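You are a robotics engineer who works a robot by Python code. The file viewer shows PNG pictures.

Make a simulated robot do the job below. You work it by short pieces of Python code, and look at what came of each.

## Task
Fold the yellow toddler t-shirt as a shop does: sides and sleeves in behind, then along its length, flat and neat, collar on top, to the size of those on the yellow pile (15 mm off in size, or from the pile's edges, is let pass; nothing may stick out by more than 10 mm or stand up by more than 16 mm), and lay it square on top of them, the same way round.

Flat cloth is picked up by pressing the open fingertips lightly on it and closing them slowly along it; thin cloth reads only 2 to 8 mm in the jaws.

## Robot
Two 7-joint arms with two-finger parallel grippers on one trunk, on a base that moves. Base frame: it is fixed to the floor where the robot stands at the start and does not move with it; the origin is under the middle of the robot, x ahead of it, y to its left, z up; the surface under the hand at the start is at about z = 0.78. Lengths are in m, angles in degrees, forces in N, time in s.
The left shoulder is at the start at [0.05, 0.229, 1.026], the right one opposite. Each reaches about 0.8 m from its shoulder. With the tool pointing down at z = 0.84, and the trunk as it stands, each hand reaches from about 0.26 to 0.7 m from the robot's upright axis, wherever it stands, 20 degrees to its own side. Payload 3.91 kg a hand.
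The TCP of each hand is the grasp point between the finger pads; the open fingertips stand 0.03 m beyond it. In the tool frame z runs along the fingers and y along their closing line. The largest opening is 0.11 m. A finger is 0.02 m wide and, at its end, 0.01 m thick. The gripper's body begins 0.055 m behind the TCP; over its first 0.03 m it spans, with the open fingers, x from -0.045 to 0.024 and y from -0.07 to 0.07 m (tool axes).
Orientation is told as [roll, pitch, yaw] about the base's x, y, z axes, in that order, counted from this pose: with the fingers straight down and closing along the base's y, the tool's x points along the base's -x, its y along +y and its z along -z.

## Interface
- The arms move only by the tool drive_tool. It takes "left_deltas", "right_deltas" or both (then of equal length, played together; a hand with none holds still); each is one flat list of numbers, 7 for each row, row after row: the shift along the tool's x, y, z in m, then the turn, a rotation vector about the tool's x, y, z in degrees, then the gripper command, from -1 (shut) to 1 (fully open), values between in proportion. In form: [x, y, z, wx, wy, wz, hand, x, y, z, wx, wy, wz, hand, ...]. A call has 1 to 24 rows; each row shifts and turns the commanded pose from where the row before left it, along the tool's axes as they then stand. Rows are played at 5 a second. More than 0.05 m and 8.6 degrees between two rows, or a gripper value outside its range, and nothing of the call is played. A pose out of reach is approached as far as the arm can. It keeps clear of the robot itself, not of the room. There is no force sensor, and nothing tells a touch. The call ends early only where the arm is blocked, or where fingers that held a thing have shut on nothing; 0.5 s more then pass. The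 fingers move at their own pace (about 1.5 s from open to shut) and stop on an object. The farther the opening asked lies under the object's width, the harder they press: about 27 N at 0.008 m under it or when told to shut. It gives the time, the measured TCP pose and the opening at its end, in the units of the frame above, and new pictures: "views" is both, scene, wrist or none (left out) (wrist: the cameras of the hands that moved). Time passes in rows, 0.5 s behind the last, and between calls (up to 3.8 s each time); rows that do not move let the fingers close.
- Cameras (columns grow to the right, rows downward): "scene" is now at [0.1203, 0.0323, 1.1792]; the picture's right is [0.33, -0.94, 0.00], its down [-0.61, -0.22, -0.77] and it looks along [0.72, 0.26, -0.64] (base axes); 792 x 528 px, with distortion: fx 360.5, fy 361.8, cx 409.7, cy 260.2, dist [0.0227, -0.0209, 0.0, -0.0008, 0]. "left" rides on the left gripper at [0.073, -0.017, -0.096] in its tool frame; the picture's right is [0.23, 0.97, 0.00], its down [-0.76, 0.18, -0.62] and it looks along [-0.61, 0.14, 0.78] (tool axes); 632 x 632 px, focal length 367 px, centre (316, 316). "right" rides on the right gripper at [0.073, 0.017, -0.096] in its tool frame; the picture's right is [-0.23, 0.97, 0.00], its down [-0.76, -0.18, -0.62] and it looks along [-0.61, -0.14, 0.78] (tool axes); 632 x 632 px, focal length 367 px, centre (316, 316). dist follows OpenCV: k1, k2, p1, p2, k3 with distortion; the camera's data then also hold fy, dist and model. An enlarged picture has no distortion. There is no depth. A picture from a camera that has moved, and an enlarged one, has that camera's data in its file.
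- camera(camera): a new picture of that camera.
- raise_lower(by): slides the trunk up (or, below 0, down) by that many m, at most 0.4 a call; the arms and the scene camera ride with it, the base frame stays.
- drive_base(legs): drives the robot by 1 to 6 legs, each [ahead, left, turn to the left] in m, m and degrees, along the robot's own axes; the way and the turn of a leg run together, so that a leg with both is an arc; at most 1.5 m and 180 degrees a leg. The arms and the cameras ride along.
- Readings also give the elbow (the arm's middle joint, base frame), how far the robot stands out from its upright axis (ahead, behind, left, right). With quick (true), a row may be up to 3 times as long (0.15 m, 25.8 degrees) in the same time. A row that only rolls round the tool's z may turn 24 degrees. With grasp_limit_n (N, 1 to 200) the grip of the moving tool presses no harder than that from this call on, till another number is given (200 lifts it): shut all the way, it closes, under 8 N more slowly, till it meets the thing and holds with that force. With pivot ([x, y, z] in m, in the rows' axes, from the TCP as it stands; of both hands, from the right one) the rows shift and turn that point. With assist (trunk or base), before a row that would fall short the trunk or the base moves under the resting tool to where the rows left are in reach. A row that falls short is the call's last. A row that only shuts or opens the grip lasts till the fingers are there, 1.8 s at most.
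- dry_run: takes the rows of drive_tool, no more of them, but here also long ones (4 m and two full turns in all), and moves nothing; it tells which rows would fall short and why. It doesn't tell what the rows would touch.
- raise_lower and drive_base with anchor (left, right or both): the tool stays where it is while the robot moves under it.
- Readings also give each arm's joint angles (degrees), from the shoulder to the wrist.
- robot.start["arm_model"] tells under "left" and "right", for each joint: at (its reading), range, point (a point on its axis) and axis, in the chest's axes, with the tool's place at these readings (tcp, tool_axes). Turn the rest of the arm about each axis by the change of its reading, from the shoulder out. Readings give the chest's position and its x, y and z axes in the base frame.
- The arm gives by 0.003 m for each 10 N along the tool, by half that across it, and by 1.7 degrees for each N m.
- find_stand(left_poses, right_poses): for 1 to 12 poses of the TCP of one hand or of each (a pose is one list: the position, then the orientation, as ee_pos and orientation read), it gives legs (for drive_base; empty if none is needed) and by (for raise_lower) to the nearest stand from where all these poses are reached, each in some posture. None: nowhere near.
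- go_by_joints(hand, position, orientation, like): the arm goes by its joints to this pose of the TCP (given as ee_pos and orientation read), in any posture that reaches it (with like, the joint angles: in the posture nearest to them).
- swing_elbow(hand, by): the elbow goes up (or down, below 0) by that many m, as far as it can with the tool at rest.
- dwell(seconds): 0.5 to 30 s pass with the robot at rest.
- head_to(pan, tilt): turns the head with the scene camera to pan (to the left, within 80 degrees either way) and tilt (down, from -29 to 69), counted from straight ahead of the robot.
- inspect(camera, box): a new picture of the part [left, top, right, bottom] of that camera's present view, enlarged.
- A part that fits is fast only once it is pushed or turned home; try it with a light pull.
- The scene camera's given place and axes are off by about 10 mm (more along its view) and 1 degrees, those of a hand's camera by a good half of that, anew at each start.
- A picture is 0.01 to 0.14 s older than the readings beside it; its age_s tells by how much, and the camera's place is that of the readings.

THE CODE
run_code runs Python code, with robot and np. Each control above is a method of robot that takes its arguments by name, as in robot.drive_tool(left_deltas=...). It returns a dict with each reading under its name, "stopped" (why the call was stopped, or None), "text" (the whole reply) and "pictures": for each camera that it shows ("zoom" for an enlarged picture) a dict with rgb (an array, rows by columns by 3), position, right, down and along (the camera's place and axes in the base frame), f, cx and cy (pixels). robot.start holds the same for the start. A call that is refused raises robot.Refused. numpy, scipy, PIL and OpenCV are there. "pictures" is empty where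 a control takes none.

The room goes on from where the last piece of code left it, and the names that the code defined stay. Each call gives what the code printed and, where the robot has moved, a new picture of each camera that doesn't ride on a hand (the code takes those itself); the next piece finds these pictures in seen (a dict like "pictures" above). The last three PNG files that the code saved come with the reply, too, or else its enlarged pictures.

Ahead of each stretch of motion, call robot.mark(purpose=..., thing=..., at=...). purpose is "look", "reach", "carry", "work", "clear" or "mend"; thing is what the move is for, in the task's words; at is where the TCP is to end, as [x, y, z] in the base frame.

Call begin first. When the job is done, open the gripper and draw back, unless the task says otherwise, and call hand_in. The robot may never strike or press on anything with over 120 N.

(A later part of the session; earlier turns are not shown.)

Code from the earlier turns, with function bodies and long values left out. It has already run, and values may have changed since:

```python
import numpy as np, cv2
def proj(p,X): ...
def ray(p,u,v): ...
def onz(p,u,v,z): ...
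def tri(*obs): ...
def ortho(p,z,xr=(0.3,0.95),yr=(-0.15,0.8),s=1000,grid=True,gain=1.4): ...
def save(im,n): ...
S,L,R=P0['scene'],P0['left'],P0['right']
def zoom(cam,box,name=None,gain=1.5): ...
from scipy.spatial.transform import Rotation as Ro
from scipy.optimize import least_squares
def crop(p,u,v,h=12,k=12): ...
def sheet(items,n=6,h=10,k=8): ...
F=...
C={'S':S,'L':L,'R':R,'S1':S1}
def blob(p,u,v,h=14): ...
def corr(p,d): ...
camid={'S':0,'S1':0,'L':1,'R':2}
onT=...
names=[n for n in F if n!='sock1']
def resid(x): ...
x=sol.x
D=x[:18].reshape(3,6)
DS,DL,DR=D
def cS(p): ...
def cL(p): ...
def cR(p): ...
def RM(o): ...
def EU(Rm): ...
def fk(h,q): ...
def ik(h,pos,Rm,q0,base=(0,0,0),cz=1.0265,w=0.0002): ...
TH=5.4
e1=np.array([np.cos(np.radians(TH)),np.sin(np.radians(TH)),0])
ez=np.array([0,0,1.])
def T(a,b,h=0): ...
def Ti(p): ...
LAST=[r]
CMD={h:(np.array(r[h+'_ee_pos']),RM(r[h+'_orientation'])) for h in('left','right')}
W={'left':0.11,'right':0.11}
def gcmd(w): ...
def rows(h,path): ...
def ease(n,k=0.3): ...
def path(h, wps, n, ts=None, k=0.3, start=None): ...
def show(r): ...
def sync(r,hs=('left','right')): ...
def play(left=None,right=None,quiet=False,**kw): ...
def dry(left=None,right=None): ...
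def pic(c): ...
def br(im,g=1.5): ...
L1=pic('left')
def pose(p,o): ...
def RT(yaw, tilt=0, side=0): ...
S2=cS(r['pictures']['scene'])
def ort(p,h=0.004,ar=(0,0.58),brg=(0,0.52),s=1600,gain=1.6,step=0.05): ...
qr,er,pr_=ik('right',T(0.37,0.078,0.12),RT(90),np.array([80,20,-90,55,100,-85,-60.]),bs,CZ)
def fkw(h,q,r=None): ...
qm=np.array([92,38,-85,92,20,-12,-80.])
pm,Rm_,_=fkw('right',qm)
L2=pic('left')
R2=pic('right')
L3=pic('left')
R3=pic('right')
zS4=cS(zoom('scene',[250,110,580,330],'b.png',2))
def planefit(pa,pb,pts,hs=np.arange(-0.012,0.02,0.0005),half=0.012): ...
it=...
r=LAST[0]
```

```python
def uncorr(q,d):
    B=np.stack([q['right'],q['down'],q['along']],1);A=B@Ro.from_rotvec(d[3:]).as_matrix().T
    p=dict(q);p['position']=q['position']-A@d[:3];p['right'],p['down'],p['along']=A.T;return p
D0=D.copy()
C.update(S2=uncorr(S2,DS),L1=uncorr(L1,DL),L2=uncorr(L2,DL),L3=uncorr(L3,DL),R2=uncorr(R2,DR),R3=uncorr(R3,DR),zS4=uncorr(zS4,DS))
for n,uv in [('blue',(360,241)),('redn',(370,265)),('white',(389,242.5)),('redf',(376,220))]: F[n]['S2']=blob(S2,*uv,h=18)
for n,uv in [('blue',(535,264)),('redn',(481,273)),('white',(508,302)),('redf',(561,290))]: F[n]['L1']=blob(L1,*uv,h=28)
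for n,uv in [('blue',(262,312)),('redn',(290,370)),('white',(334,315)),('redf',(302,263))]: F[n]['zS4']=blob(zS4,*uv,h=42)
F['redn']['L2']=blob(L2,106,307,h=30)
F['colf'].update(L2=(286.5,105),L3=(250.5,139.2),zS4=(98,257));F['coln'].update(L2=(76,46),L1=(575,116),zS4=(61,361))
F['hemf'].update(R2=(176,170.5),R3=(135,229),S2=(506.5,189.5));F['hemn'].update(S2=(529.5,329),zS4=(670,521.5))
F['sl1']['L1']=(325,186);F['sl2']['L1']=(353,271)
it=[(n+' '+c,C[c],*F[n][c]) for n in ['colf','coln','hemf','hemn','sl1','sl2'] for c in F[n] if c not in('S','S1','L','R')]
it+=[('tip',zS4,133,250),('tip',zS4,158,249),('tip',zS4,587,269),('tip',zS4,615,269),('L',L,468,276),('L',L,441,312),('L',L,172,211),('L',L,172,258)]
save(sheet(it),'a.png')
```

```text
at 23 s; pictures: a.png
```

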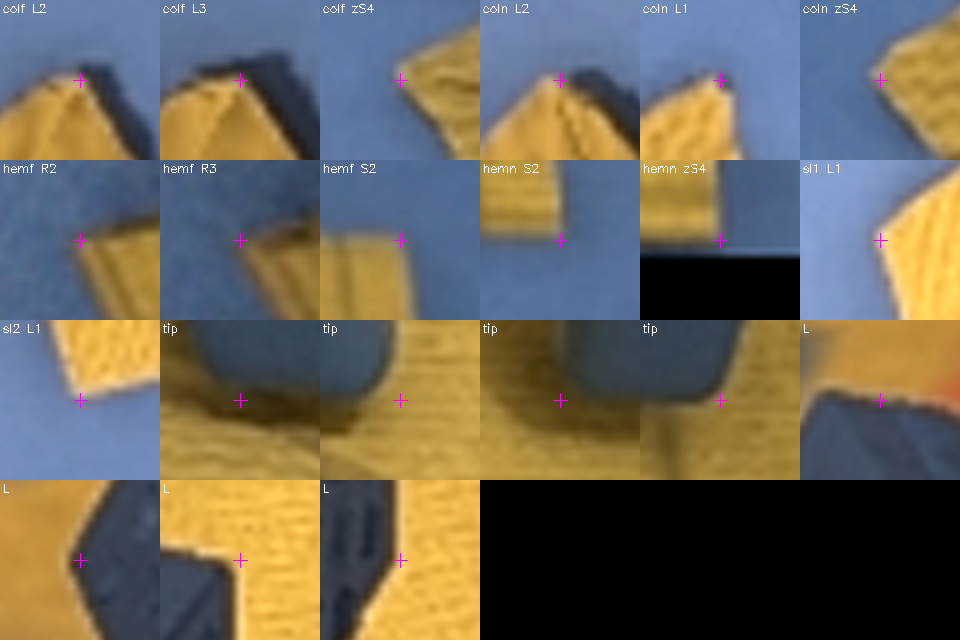

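```python
nom={'left':dict(position=np.array([0.073,-0.017,-0.096]),f=367.1,cx=316,cy=316),'right':dict(position=np.array([0.073,0.017,-0.096]),f=367.1,cx=316,cy=316)}
for h,p in(('left',L),('right',R)):
    Rm=RM(robot.start[h+'_orientation']);P_=np.array(robot.start[h+'_ee_pos'])
    for k in('right','down','along'):nom[h][k]=Rm.T@p[k]
    print(Rm.T@(p['position']-P_))
tips={'left':[((1,1,.1099),(461,275)),((-1,1,.1099),(439.7,312)),((1,-1,.1099),(171,211.5)),((-1,-1,.1099),(171.5,257.5)),((1,1,.0493),(389.5,258.5)),((-1,1,.0493),(372.7,298)),((1,-1,.0493),(256.5,229.5))],
'right':[((1,-1,.1099),(174,269)),((-1,-1,.1099),(193.3,304)),((1,1,.1099),(467,206)),((-1,1,.1099),(466,253)),((1,-1,.0497),(245.3,253.3)),((-1,-1,.0497),(261.5,291)),((1,1,.0497),(381,224))]}
camid.update(S2=0,zS4=0,L1=1,L2=1,L3=1,R2=2,R3=2)
grp={'L':0,'L1':0,'L2':1,'L3':1,'R':2,'R2':3,'R3':3}
stips=[('left',(145.5,249.5)),('right',(601,269.5))]
r4=LAST[0]
def resid2(x):
    D=x[:18].reshape(3,6);h=x[18];hp=x[19];O=x[20:32].reshape(4,3);fg=x[32:34];X=x[34:].reshape(-1,3);r=[]
    CC={c:corr(C[c],D[camid[c]]) for c in C}
    for c,g in grp.items(): CC[c]['position']=CC[c]['position']+O[g]
    for i,n in enumerate(names):
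        for c,uv in F[n].items(): r+=list((proj(CC[c],X[i])-uv)/(1.5 if c in('zS4','L2','L3','R2','R3') else 0.7))
        if n in onT: r.append((X[i,2]-h-onT[n])/0.001)
        if n[0]=='f': r.append((X[i,2]-hp)/0.0005)
    for k,hh in((1,'left'),(2,'right')):
        cam=corr(nom[hh],D[k])
        for (sx,sy,w),uv in tips[hh]: r+=list((proj(cam,[sx*fg[0],sy*(w/2+fg[1]),0.03])-uv)/1.0)
    for (hh,uv),g in zip(stips,(1,3)):
        r+=list((proj(CC['zS4'],np.array(r4[hh+'_ee_pos'])+O[g]-e1*(0.025+0.009)-ez*0.03)-uv)/2.0)
    r+=list(D[0,:3]/[.005,.005,.008])+list(D[0,3:]/np.radians(0.6))
    for k in (1,2): r+=list(D[k,:3]/.004)+list(D[k,3:]/np.radians(0.4))
    r+=list(O.ravel()/0.0025)+[(fg[0]-0.0095)/0.001,fg[1]/0.001,(h-0.78)/0.01]
    return np.array(r)
sol2=least_squares(resid2,np.r_[x[:20],np.zeros(12),0.01,0,x[20:]],loss='soft_l1',x_scale=0.01)
x2=sol2.x;D=x2[:18].reshape(3,6);O=x2[20:32].reshape(4,3)
print(D[:,:3],np.degrees(D[:,3:]),x2[18:20],O,x2[32:34],np.sqrt(np.mean(sol2.fun**2)))
cov=np.linalg.inv(sol2.jac.T@sol2.jac);print('sd h',np.sqrt(cov[18,18]),'sd gapL',np.sqrt(cov[18,18]+cov[25,25]-2*cov[18,25]),'sd gapR',np.sqrt(cov[18,18]+cov[31,31]-2*cov[18,31]))
for n,X in zip(names,x2[34:].reshape(-1,3)):
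    if n[0]!='f':print(n,Ti(X))
```

```text
[ 0.0725 -0.0171 -0.0958]
[ 0.0735  0.0175 -0.0965]
[[ 0.007   0.0005  0.0119]
 [-0.001  -0.0004  0.0005]
 [ 0.0003  0.0018  0.0019]] [[ 0.309   0.204  -0.2211]
 [-0.045   0.0336 -0.3503]
 [-0.0569 -0.3231 -0.1477]] [0.7825 0.7813] [[ 0.0025 -0.0017  0.0032]
 [-0.001  -0.0003 -0.0004]
 [-0.0019  0.0012 -0.0013]
 [-0.002   0.0058 -0.0003]] [0.0095 0.0014] 0.4661735963834656
sd h 0.00151631005413028 sd gapL 0.0012607628669148898 sd gapR 0.0019332635056158035
blue [0.2932 0.3269 0.0043]
redn [0.2435 0.3029 0.0046]
white [0.2931 0.2764 0.0045]
redf [0.3426 0.305  0.0044]
sl1 [0.056  0.3569 0.0032]
sl2 [0.1073 0.2763 0.0052]
hemn [0.1429 0.0615 0.0028]
hemf [0.4442 0.0603 0.0024]
coln [0.2437 0.4605 0.003 ]
colf [0.3438 0.4599 0.0028]
tc [ 0.0003 -0.0018 -0.0007]
wt [-0.0216  0.4823  0.0003]
pw [0.1048 0.6291 0.0543]
prr [0.1323 0.5815 0.0593]
prl [0.1303 0.6753 0.06  ]
at 23 s; pictures: none, as the robot has not moved
```

```python
DS,DL,DR=D
OFF={'left':np.array([-0.001,0,0]),'right':np.array([-0.002,0.0058,0])}
gl=T(0.377,0.419,0.0315)-OFF['left'];gr=T(0.377,0.078,0.0315)-OFF['right']
robot.mark(purpose='reach',thing='yellow t-shirt, far side fold line',at=list(map(float,gl)))
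r=play(left=path('left',[(gl+ez*0.006,),(gl,)],4),right=path('right',[(gr+ez*0.006,),(gr,)],4))
L4=pic('left');R4=pic('right')
save(br(np.hstack([L4['rgb'],R4['rgb']]),1.3),'a.png')
```

```text
left [0.7577 0.3405 0.8147] tab [0.3779 0.4188 0.0327] [0.1, -0.1, -84.8] w 0.0493 err mm [-0.1 -0.1  1.2] [77.5, 20.6, -89.8, 48.9, 84.0, -79.0, -61.2] elb [0.48, 0.44, 1.063]
right [ 0.7906 -0.0053  0.8132] tab [0.3781 0.0714 0.0312] [0.0, 0.2, 95.5] w 0.0497 err mm [-0.3 -0.6 -0.3] [77.9, 14.6, -90.9, 45.4, 84.2, -79.1, -58.8] elb [0.5429, -0.164, 1.0629]
t 23.8 stopped None base [0.1711, 0.0926, 5.5] chest [0.1701, 0.0908, 1.1272] [0.66, 0.3, 0.38, 0.35]
wall 7.8
at 24 s; pictures: scene, a.png
```

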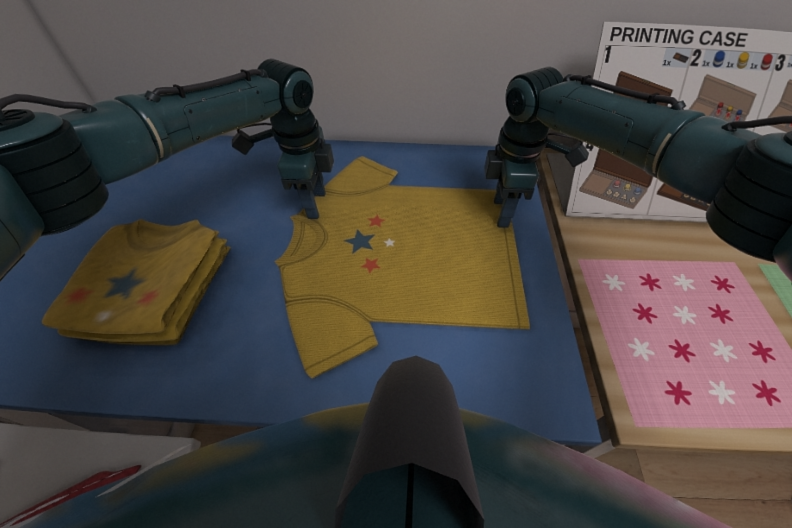

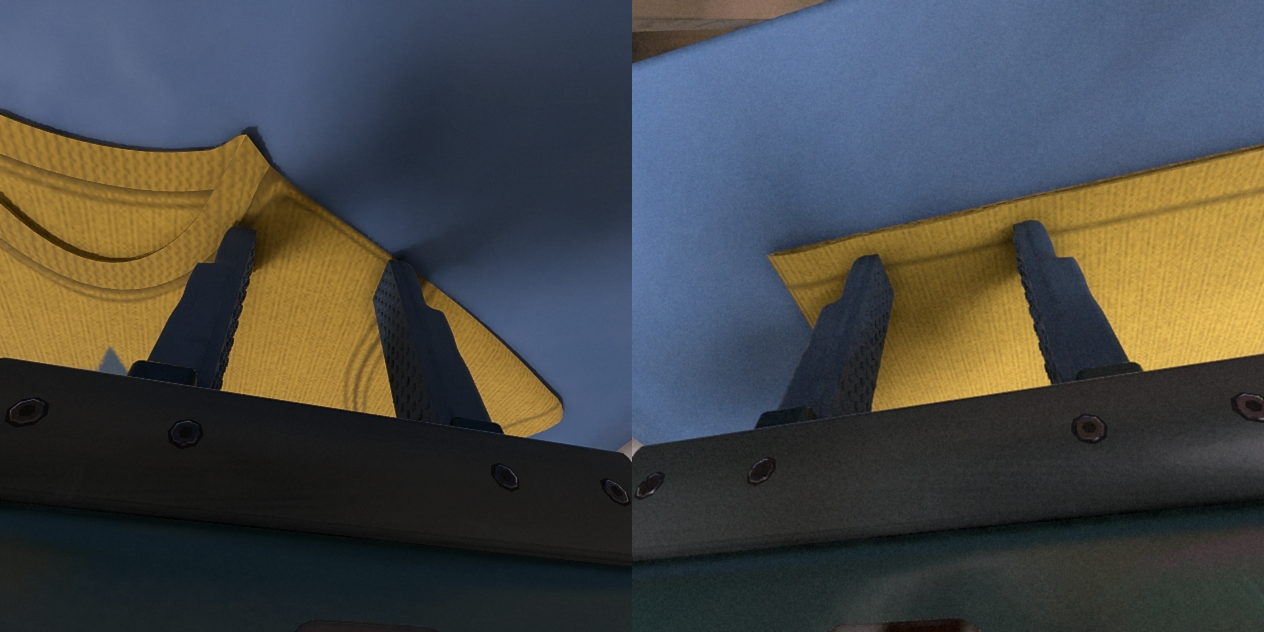

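```python
r=play(right=path('right',[(gr-ez*0.003,)],2))
zoom('right',[100,170,450,420],'a.png',1.6);zoom('left',[180,100,480,400],'b.png',1.6)
```

```text
left [0.7578 0.341  0.8146] tab [0.378  0.4193 0.0326] [0.1, -0.1, -84.7] w 0.0493 err mm [0.  0.4 1.1] [77.5, 20.5, -89.8, 48.5, 84.0, -79.0, -61.3] elb [0.48, 0.44, 1.063]
right [ 0.7907 -0.0053  0.8123] tab [0.3782 0.0714 0.0303] [0.0, 0.2, 95.5] w 0.0497 err mm [-0.2 -0.6  1.8] [77.7, 14.5, -90.9, 45.2, 84.1, -79.0, -58.9] elb [0.5429, -0.163, 1.062]
t 24.5 stopped None base [0.1711, 0.0926, 5.5] chest [0.1698, 0.0909, 1.1272] [0.66, 0.3, 0.38, 0.35]
wall 8.6
at 25 s; pictures: scene, a.png, b.png
```

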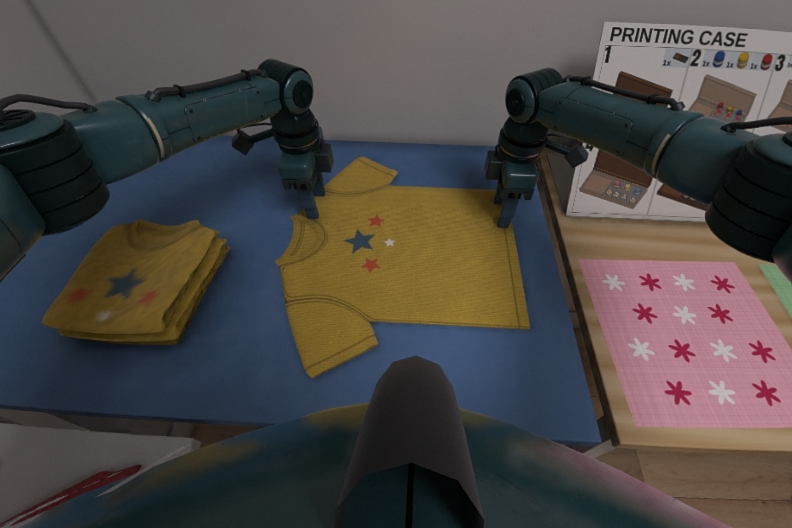

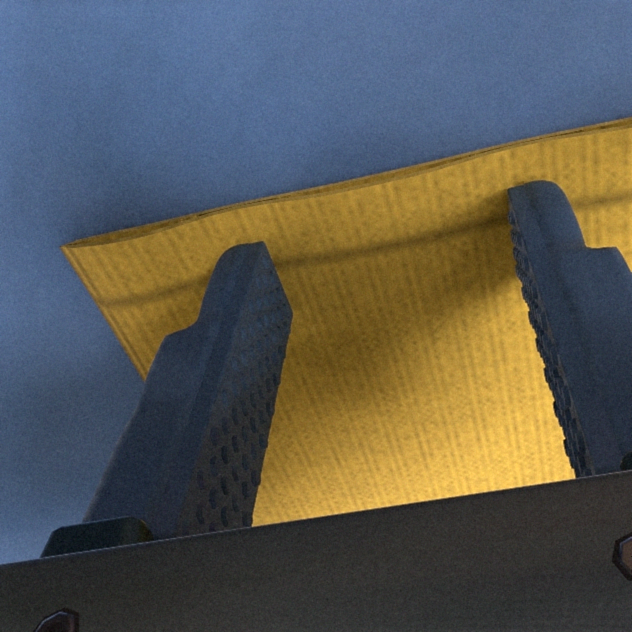

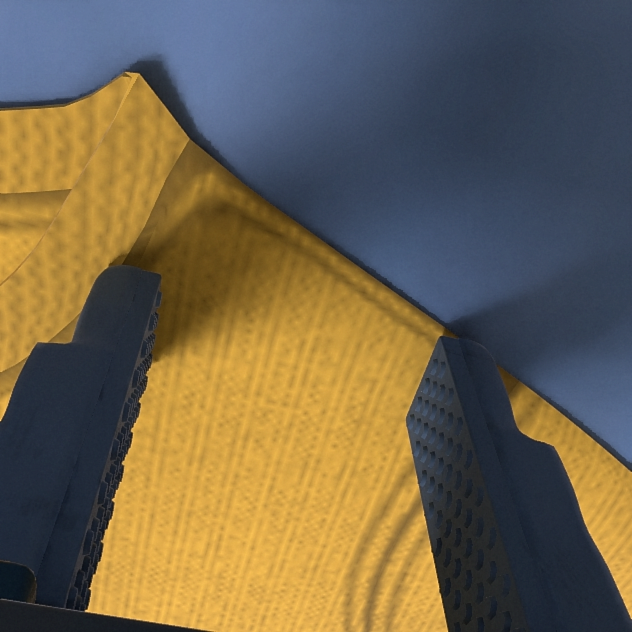

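```python
def grip(h,ws): return [(CMD[h][0],CMD[h][1],w) for w in ws]
robot.mark(purpose='work',thing='yellow t-shirt: pinch the far side fold line',at=list(map(float,gl)))
ws=[0.045,0.04,0.035,0.03,0.025]
r=play(left=grip('left',ws),right=grip('right',ws))
zoom('right',[100,120,500,420],'a.png',1.6);zoom('left',[160,100,500,400],'b.png',1.6);zoom('scene',[250,110,580,330],'c.png',2);
```

```text
left [0.7577 0.341  0.8145] tab [0.3779 0.4193 0.0325] [-0.2, -0.2, -84.7] w 0.0241 err mm [-0.1  0.4  1. ] [77.5, 20.4, -89.7, 48.2, 84.1, -79.3, -61.6] elb [0.48, 0.4389, 1.0629]
right [ 0.7912 -0.0043  0.8126] tab [0.3788 0.0724 0.0306] [0.0, 0.1, 95.5] w 0.0248 err mm [0.3 0.4 2.1] [77.7, 14.3, -90.8, 44.8, 84.1, -79.0, -59.1] elb [0.5431, -0.162, 1.062]
t 26.7 stopped None base [0.1711, 0.0926, 5.5] chest [0.1698, 0.0909, 1.1271] [0.66, 0.3, 0.38, 0.34]
wall 29.6
at 27 s; pictures: scene, a.png, b.png, c.png
```

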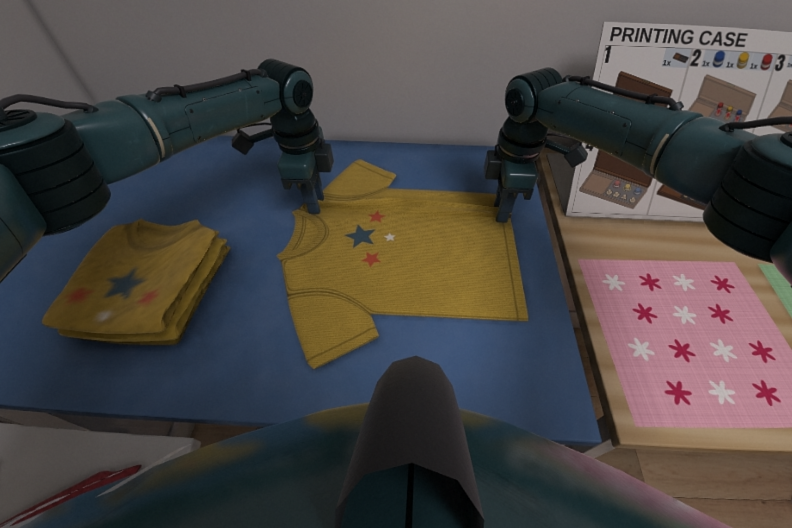

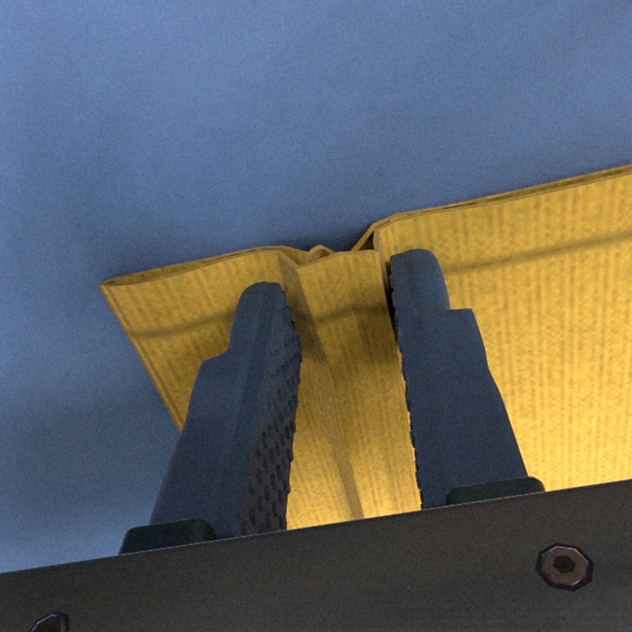

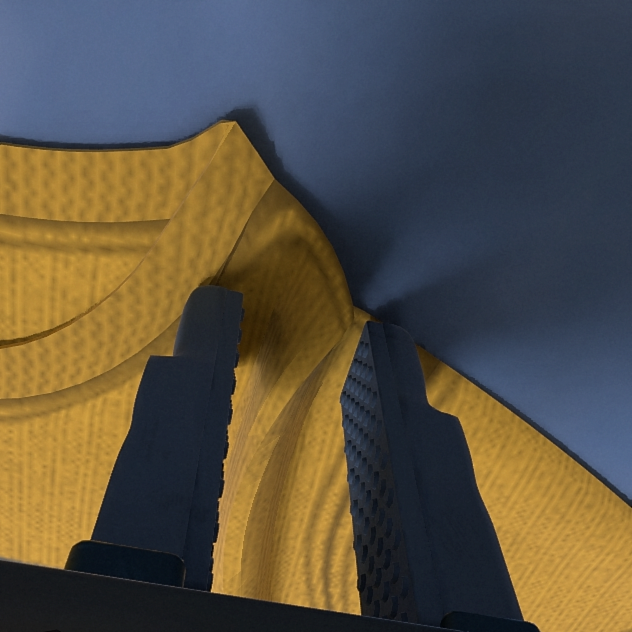

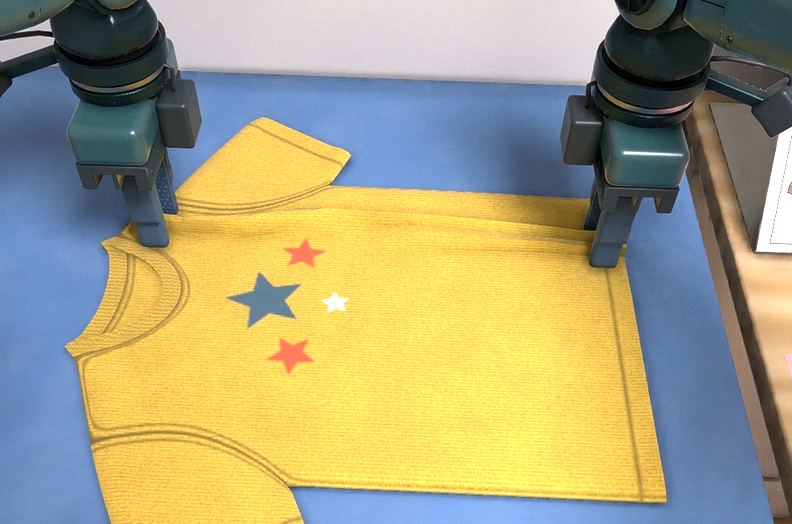

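```python
ws=[0.02,0.015,0.0]
r=play(left=grip('left',ws),right=grip('right',ws))
zoom('right',[180,170,420,350],'a.png',1.8);zoom('left',[190,120,450,380],'b.png',1.8);zoom('scene',[250,110,580,330],'c.png',2);
```

```text
left [0.7574 0.3406 0.8146] tab [0.3776 0.4189 0.0326] [0.2, -0.2, -84.7] w 0.0038 err mm [-0.4 -0.   1.1] [77.4, 20.7, -89.6, 48.9, 83.9, -79.0, -61.2] elb [0.48, 0.4399, 1.0629]
right [ 0.7909 -0.0044  0.8126] tab [0.3785 0.0723 0.0306] [-0.1, 0.0, 95.2] w 0.0059 err mm [0.  0.3 2.1] [77.7, 14.5, -90.6, 45.1, 84.1, -78.9, -58.7] elb [0.5428, -0.1629, 1.062]
t 32.7 stopped None base [0.1711, 0.0926, 5.5] chest [0.1698, 0.0909, 1.1271] [0.66, 0.3, 0.38, 0.34]
wall 88.9
at 33 s; pictures: scene, a.png, b.png, c.png
```

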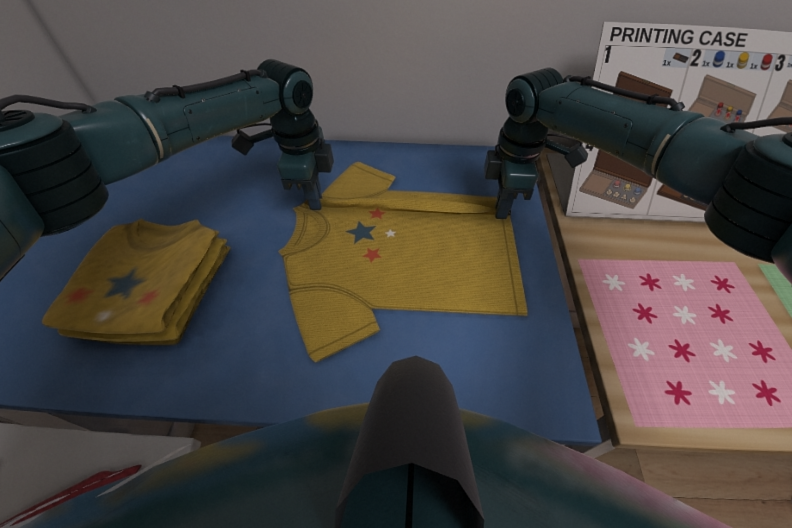

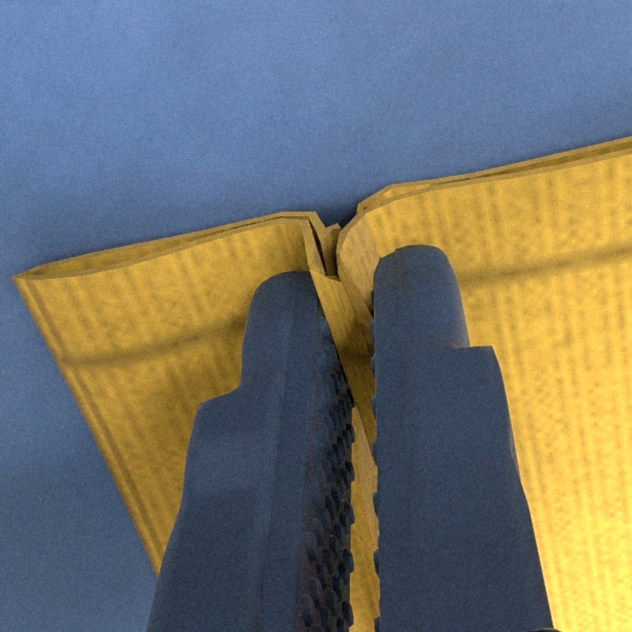

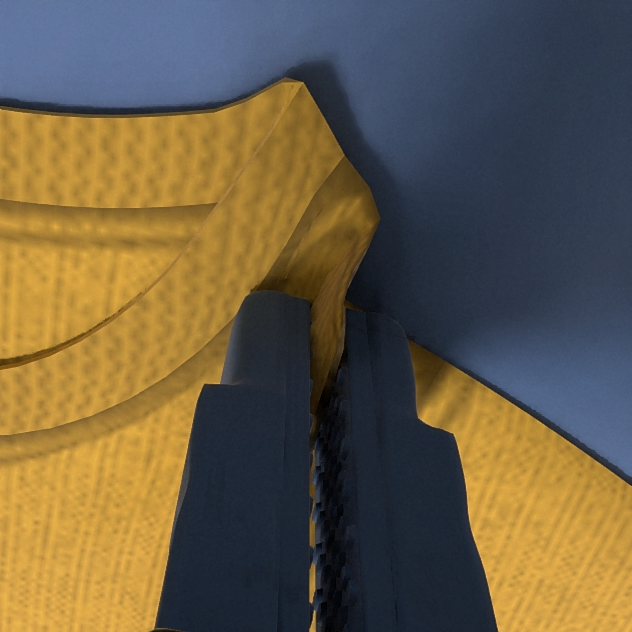

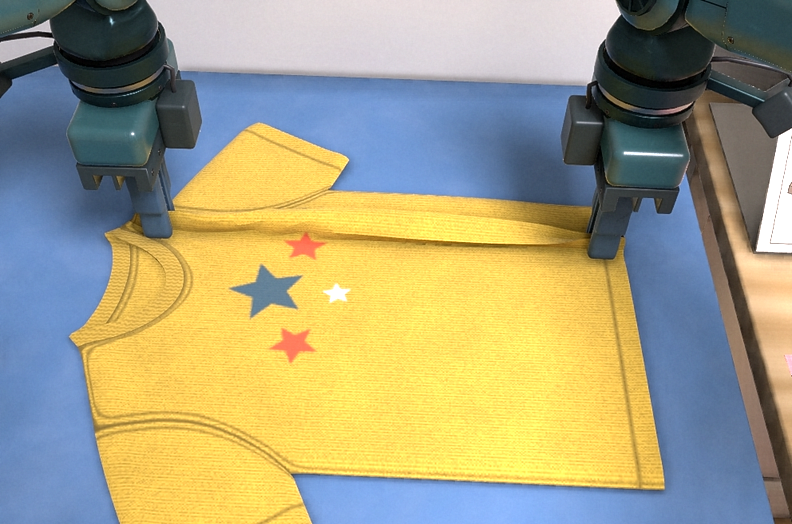

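```python
def TL(a,b,h): return T(a,b,h)-OFF['left']
def TR(a,b,h): return T(a,b,h)-OFF['right']
pl=path('left',[(TL(0.377,0.420,0.07),RT(-90,0)),(TL(0.372,0.421,0.20),RT(-90,8))],11)
pr=path('right',[(TR(0.377,0.077,0.07),RT(90,0)),(TR(0.372,0.076,0.20),RT(90,8))],11)
dry(pl,pr)
robot.mark(purpose='work',thing='yellow t-shirt: lift by the fold line so the side falls behind',at=list(map(float,pl[-1][0])))
r=play(pl,pr)
save(br(np.hstack([pic('left')['rgb'],pic('right')['rgb']]),1.4),'a.png');zoom('scene',[220,60,600,340],'c.png',2);
```

```text
every row is in reach
left [0.7528 0.3421 0.9825] tab [0.3732 0.4209 0.2005] [7.9, 0.0, -84.7] w 0.0038 err mm [ 0.2 -0.   0.5] [93.1, 29.6, -86.9, 67.4, 85.9, -89.1, -52.2] elb [0.4651, 0.4841, 1.143]
right [ 0.786  -0.0066  0.9824] tab [0.3734 0.0706 0.2004] [-8.0, 0.1, 95.2] w 0.0059 err mm [-0.1  0.5  0.4] [93.6, 23.9, -87.9, 65.3, 86.1, -88.7, -48.6] elb [0.54, -0.213, 1.146]
t 37.7 stopped None base [0.1711, 0.0926, 5.5] chest [0.17, 0.0909, 1.1265] [0.65, 0.3, 0.43, 0.4]
wall 34.7
at 38 s; pictures: scene, a.png, c.png
```

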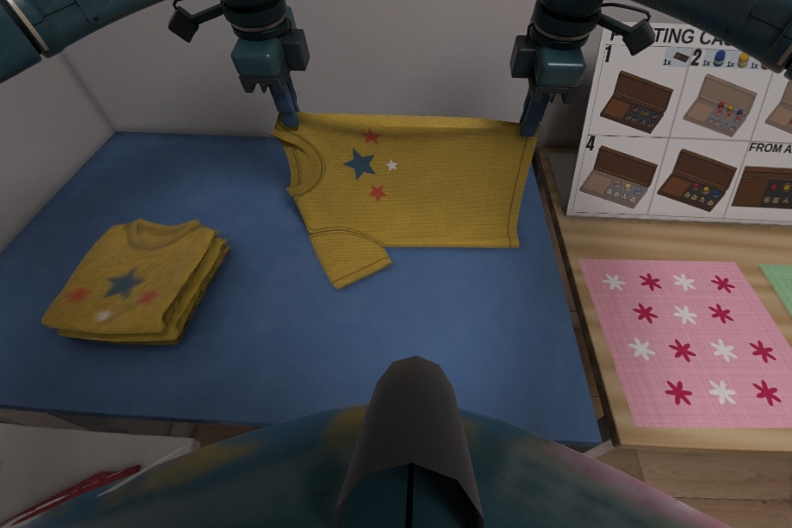

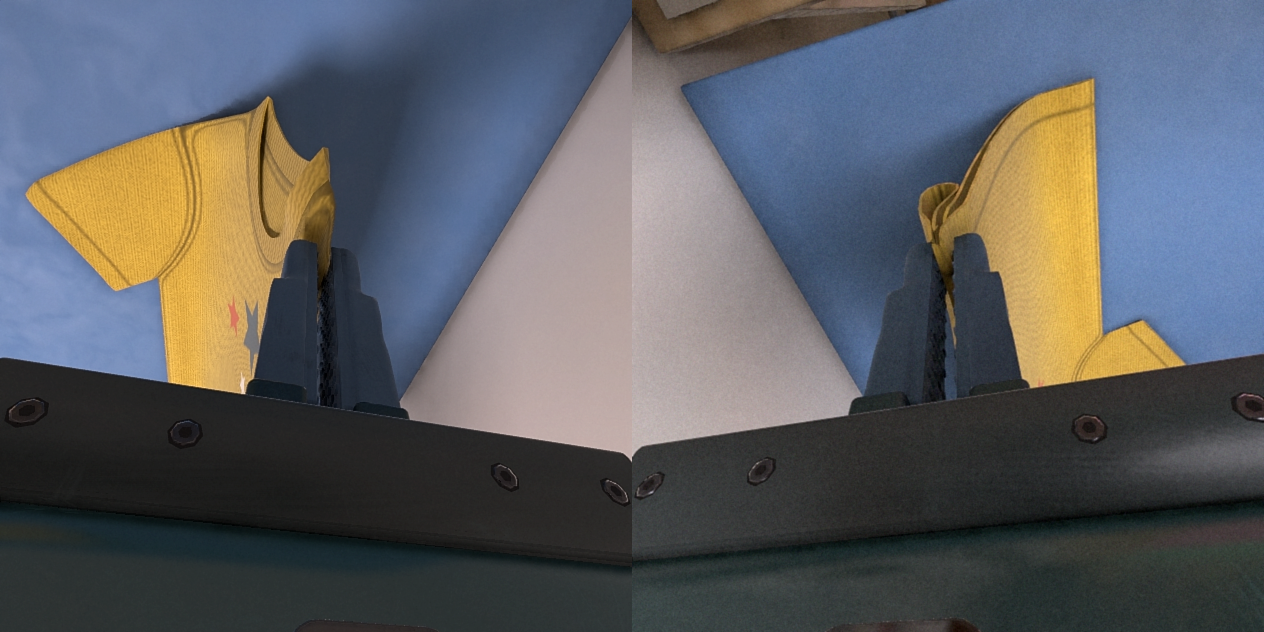

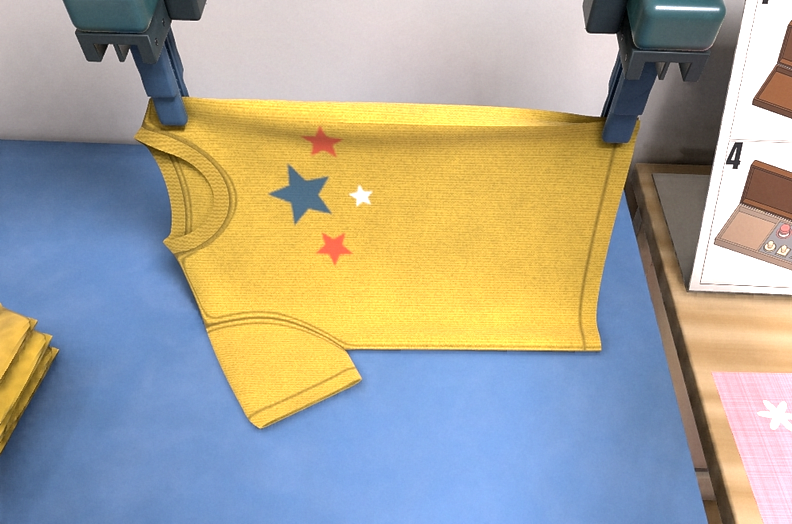

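```python
def tipP(h,a,b,ht,yaw,tilt=0,side=0):
    Rm=RT(yaw,tilt,side);return (T(a,b,ht)-OFF[h]-Rm[:,2]*0.03,Rm)
pl=path('left',[tipP('left',0.42,0.421,0.312,-90,25)],10)
pr=path('right',[tipP('right',0.42,0.076,0.312,90,25)],10)
pl2=path('left',[tipP('left',0.105,0.421,0.012,-90,30)],14,start=pl[-1])
pr2=path('right',[tipP('right',0.105,0.076,0.012,90,30)],14,start=pr[-1])
dry(pl+pl2,pr+pr2)
robot.mark(purpose='work',thing='yellow t-shirt: lift it clear to turn it face down',at=list(map(float,pl[-1][0])))
r=play(pl,pr)
save(br(np.hstack([pic('left')['rgb'],pic('right')['rgb']]),1.4),'a.png');zoom('scene',[200,0,600,290],'c.png',2);
```

```text
every row is in reach
left [0.7873 0.3459 1.1216] tab [0.4079 0.4214 0.3396] [25.0, 0.0, -84.8] w 0.0038 err mm [-0.5  0.4  0.4] [105.0, 28.5, -83.6, 65.2, 81.4, -87.7, -53.7] elb [0.4583, 0.4781, 1.2001]
right [ 0.8209 -0.0027  1.1214] tab [0.4085 0.0712 0.3394] [-25.0, 0.1, 95.3] w 0.0059 err mm [-0.4  1.1  0.2] [105.7, 22.6, -85.0, 62.7, 81.7, -87.4, -50.2] elb [0.5309, -0.207, 1.207]
t 41.1 stopped None base [0.1711, 0.0926, 5.5] chest [0.1702, 0.0909, 1.1253] [0.67, 0.3, 0.42, 0.39]
wall 26.0
at 42 s; pictures: scene, a.png, c.png
```

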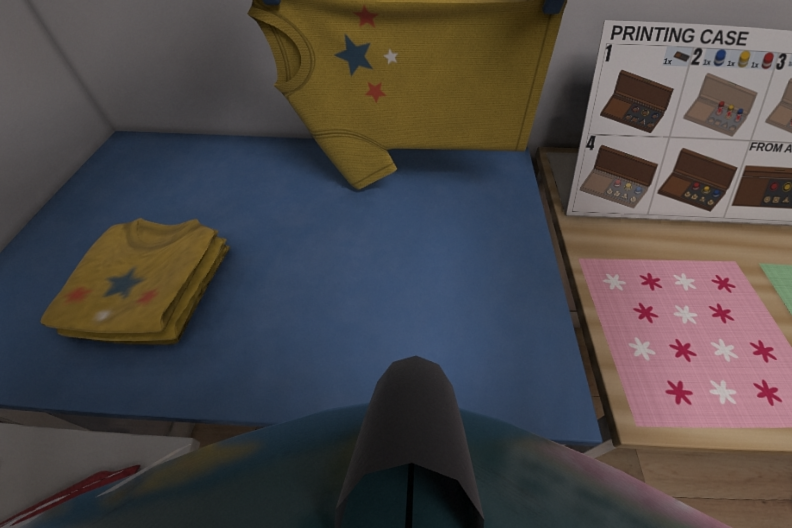

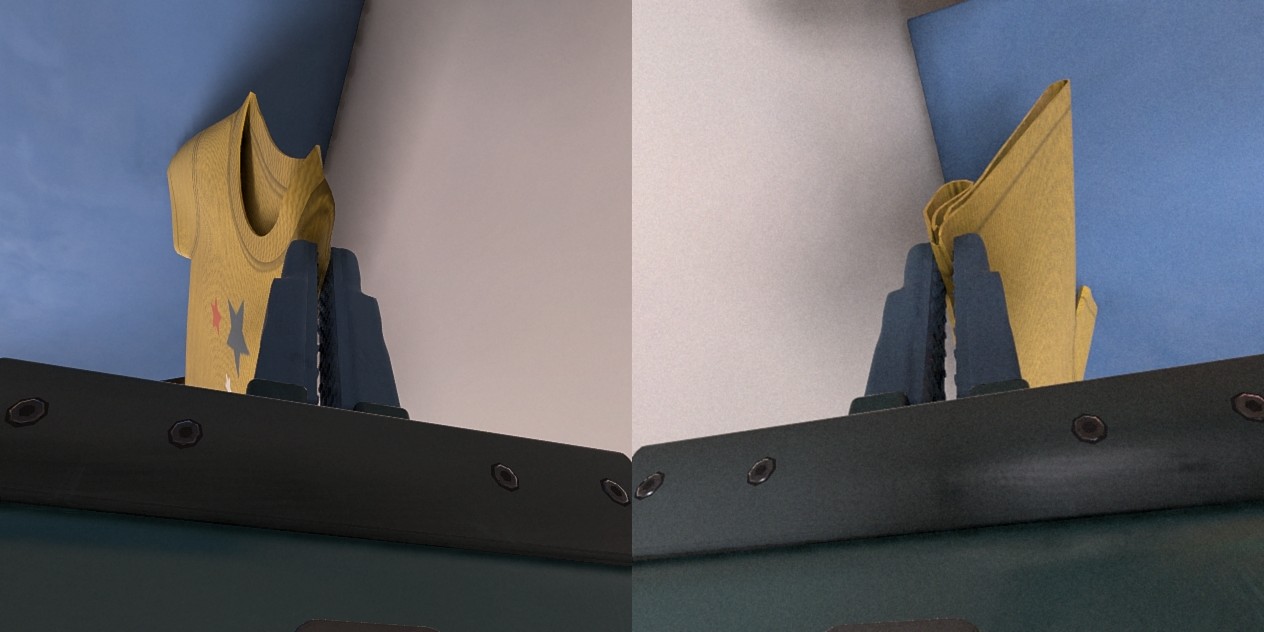

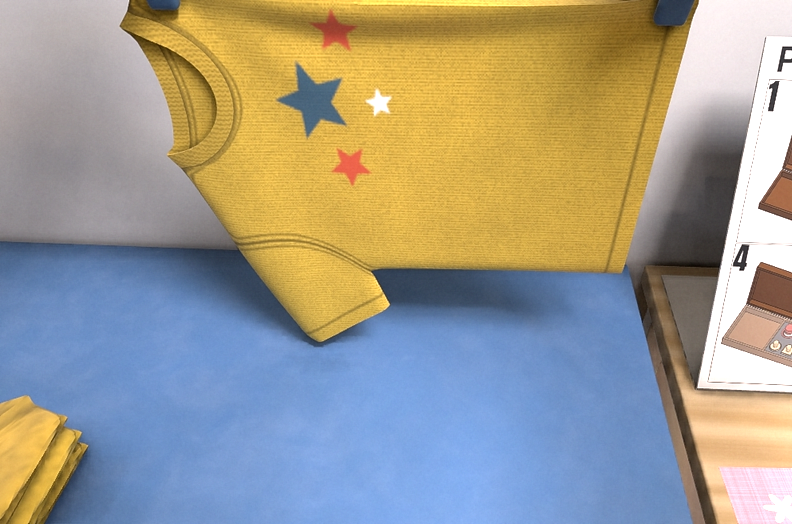

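```python
pl=path('left',[tipP('left',0.385,0.421,0.291,-90,26),tipP('left',0.135,0.421,0.045,-90,32)],20,k=0.2)
pr=path('right',[tipP('right',0.385,0.076,0.291,90,26),tipP('right',0.135,0.076,0.045,90,32)],20,k=0.2)
dry(pl,pr)
robot.mark(purpose='work',thing='yellow t-shirt: lay face down with the first side folded in',at=list(map(float,pl[-1][0])))
r=play(pl,pr)
save(br(np.hstack([pic('left')['rgb'],pic('right')['rgb']]),1.4),'a.png');Sx=pic('scene');save(ort(Sx),'c.png')
```

```text
every row is in reach
left [0.5006 0.3188 0.8522] tab [0.1199 0.4214 0.0702] [31.9, -0.1, -84.8] w 0.0038 err mm [-0.3  0.5 -0.2] [73.5, 60.5, -103.8, 143.0, 29.9, -79.4, 1.8] elb [0.336, 0.5969, 1.074]
right [ 0.5344 -0.0301  0.8526] tab [0.1207 0.0709 0.0706] [-31.9, 0.1, 95.3] w 0.0059 err mm [0.1 0.8 0.2] [78.2, 48.2, -107.7, 140.7, 32.3, -84.7, 10.3] elb [0.4751, -0.3301, 1.0751]
t 46.3 stopped None base [0.1711, 0.0926, 5.5] chest [0.1703, 0.0908, 1.1262] [0.38, 0.3, 0.55, 0.51]
wall 46.6
at 46 s; pictures: scene, a.png, c.png
```

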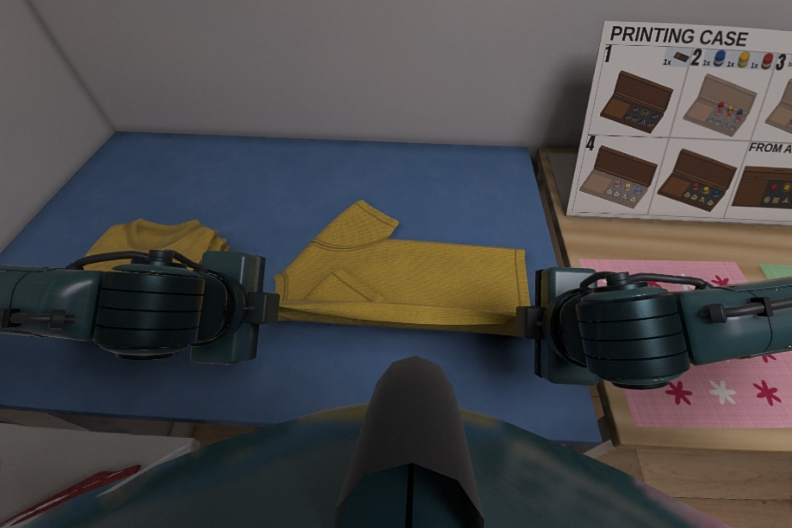

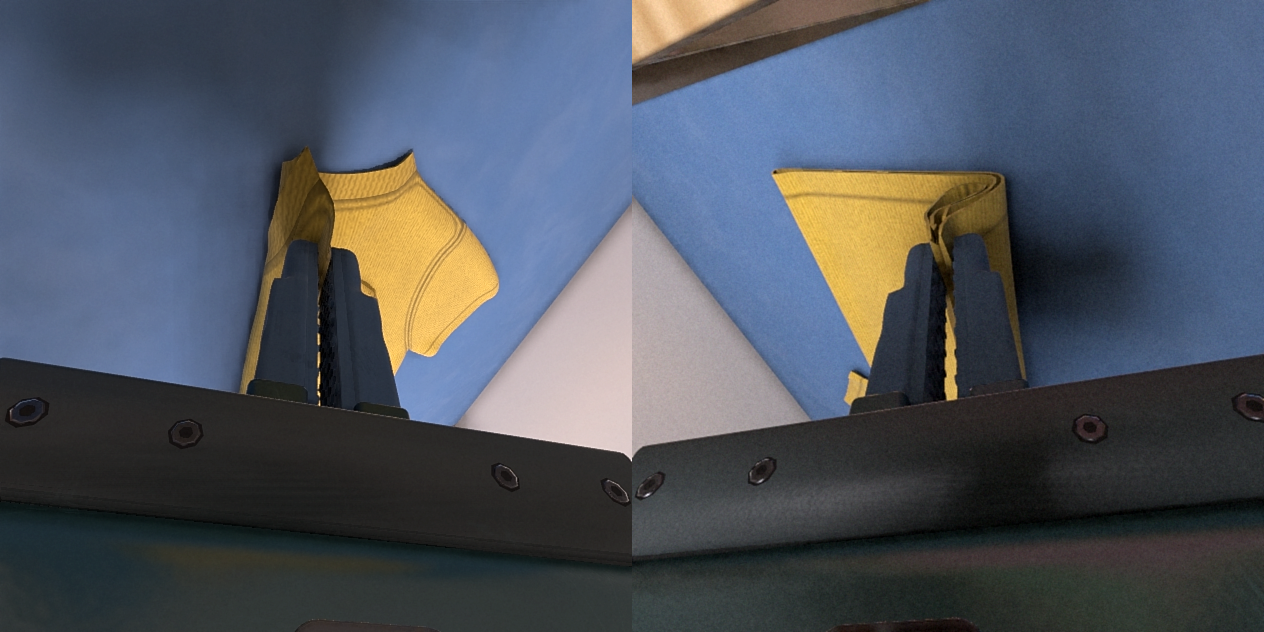

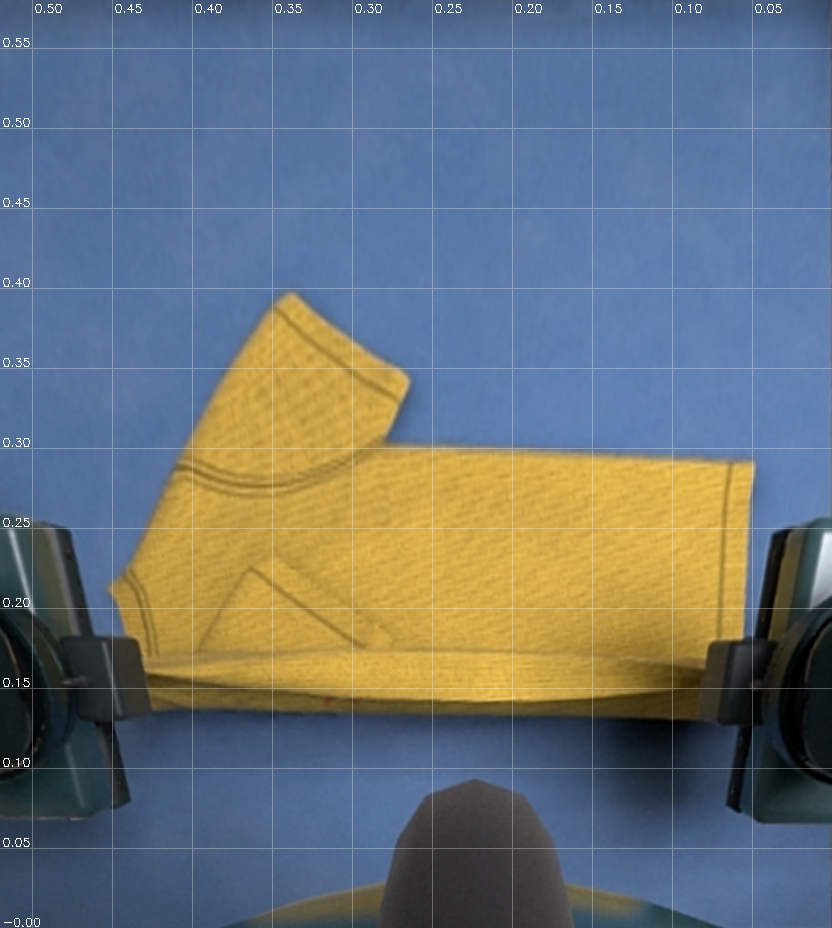

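```python
zoom('right',[250,140,430,320],'a.png',1.8);zoom('left',[230,120,450,340],'b.png',1.8)
for tl in (35,30,25,20):
    pl=path('left',[tipP('left',0.105,0.421,0.038,-90,(32+tl)/2),tipP('left',0.088,0.421,0.012,-90,tl)],8)
    pr=path('right',[tipP('right',0.10,0.076,0.038,90,(32+tl)/2),tipP('right',0.08,0.076,0.012,90,tl)],8)
    print(tl);dry(pl,pr)
```

```text
35
left hand would fall short: row 2, 3, 4, 5 (row 2: joint 4 at its end (1 is at the shoulder); short by 0.006 m and 0.0 degrees; the last pose is in reach with the trunk moved by 0.05 m; with assist the robot looks for a place from which the rows are in reach)
right hand would fall short: row 3, 4, 5 (row 3: joint 4 at its end (1 is at the shoulder); short by 0.005 m and 0.0 degrees; the last pose is in reach with the trunk moved by 0.05 m; with assist the robot looks for a place from which the rows are in reach)
30
left hand would fall short: row 2, 3, 4 (row 2: joint 4 at its end (1 is at the shoulder); short by 0.005 m and 0.0 degrees; the last pose is in reach with the trunk moved by 0.05 m; with assist the robot looks for a place from which the rows are in reach)
right hand would fall short: row 4, 5 (row 4: joint 4 at its end (1 is at the shoulder); short by 0.012 m and 0.0 degrees; the last pose is in reach with the trunk moved by 0.05 m; with assist the robot looks for a place from which the rows are in reach)
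25
left hand would fall short: row 2, 3, 4 (row 2: joint 4 at its end (1 is at the shoulder); short by 0.004 m and 0.0 degrees; the last pose is in reach with the trunk moved by 0.05 m; with assist the robot looks for a place from which the rows are in reach)
right hand would fall short: row 4 (row 4: joint 4 at its end (1 is at the shoulder); short by 0.007 m and 1.0 degrees; another posture of the arm reaches the last pose; with assist the robot looks for a place from which the rows are in reach)
20
left hand would fall short: row 3 (row 3: joint 4 at its end (1 is at the shoulder); short by 0.011 m and 2.0 degrees; another posture of the arm reaches the last pose; with assist the robot looks for a place from which the rows are in reach)
at 46 s; pictures: scene, a.png, b.png
```

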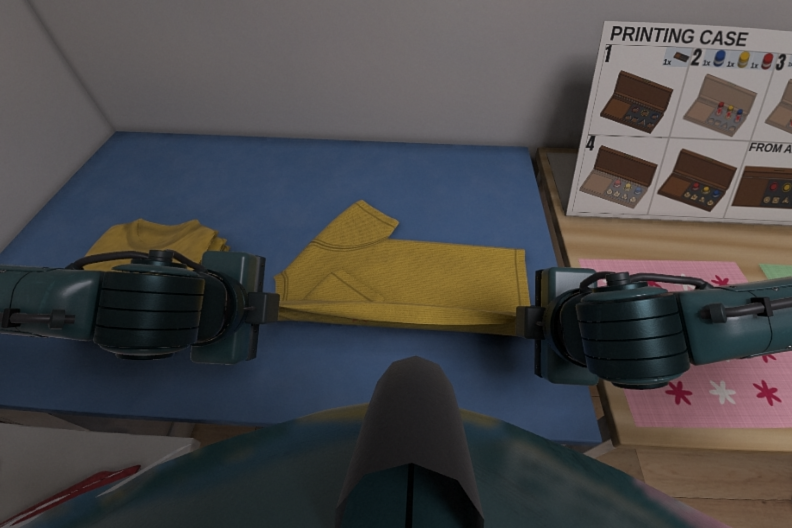

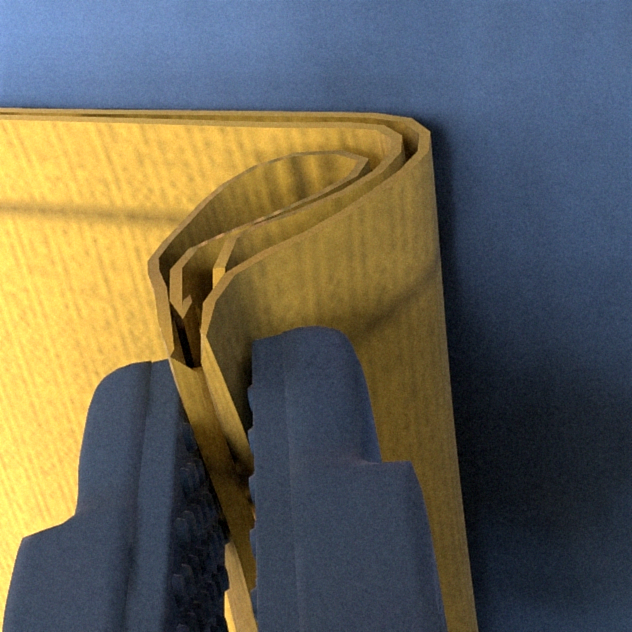

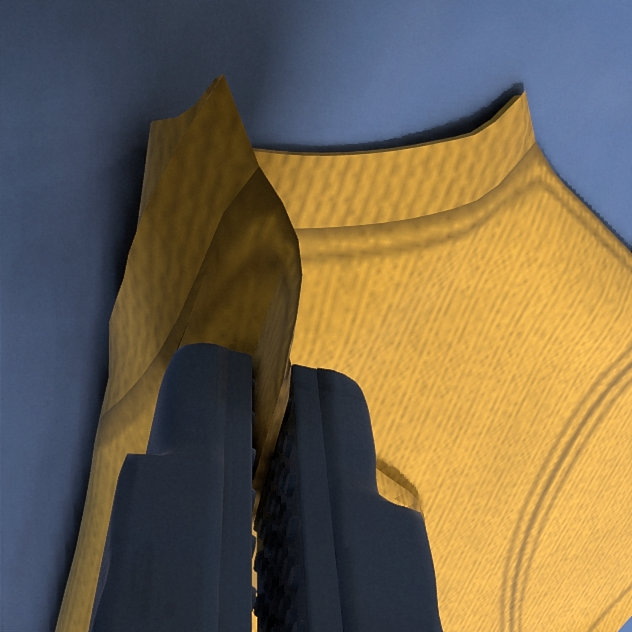

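```python
r=robot.raise_lower(by=0.05,anchor='both');show(r);sync(r)
pl=path('left',[tipP('left',0.103,0.421,0.038,-90,33),tipP('left',0.086,0.421,0.015,-90,35)],8)
pr=path('right',[tipP('right',0.097,0.076,0.038,90,33),tipP('right',0.078,0.076,0.015,90,35)],8)
d=dry(pl,pr)
if 'every row' in d['text']:
    robot.mark(purpose='work',thing='yellow t-shirt: set the first fold down',at=list(map(float,pl[-1][0])))
    r=play(pl,pr)
    save(br(np.hstack([pic('left')['rgb'],pic('right')['rgb']]),1.6),'a.png');Sx=pic('scene');save(ort(Sx,ar=(0,0.45)),'c.png')
```

```text
left [0.5013 0.3194 0.8518] tab [0.1206 0.4219 0.0698] [31.9, -0.2, -84.8] w 0.0038 err mm [ 0.4  1.1 -0.6] [68.3, 58.1, -109.0, 137.2, 20.6, -74.8, 5.0] elb [0.34, 0.5909, 1.104]
right [ 0.5347 -0.0306  0.8522] tab [0.121  0.0703 0.0702] [-31.9, 0.2, 95.3] w 0.0059 err mm [ 0.4  0.3 -0.2] [72.1, 46.6, -112.2, 135.1, 23.2, -80.7, 12.1] elb [0.472, -0.3249, 1.0999]
t 48.0 stopped None base [0.1711, 0.0926, 5.5] chest [0.17, 0.0911, 1.1764] [0.38, 0.3, 0.55, 0.51]
every row is in reach
left [0.4508 0.3138 0.8217] tab [0.0698 0.4211 0.0397] [35.1, 0.0, -84.6] w 0.0038 err mm [0.  0.2 0.1] [58.0, 57.6, -114.4, 140.2, 2.0, -79.8, 12.6] elb [0.3252, 0.5881, 1.073]
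right [ 0.476  -0.0361  0.8219] tab [0.062  0.0704 0.0399] [-35.0, -0.1, 95.5] w 0.0059 err mm [-0.3  0.3  0.3] [62.9, 45.0, -120.0, 139.2, 5.3, -87.8, 20.4] elb [0.4599, -0.3201, 1.0619]
t 50.0 stopped None base [0.1711, 0.0926, 5.5] chest [0.17, 0.0909, 1.1755] [0.33, 0.3, 0.55, 0.5]
wall 26.0
at 50 s; pictures: scene, a.png, c.png
```

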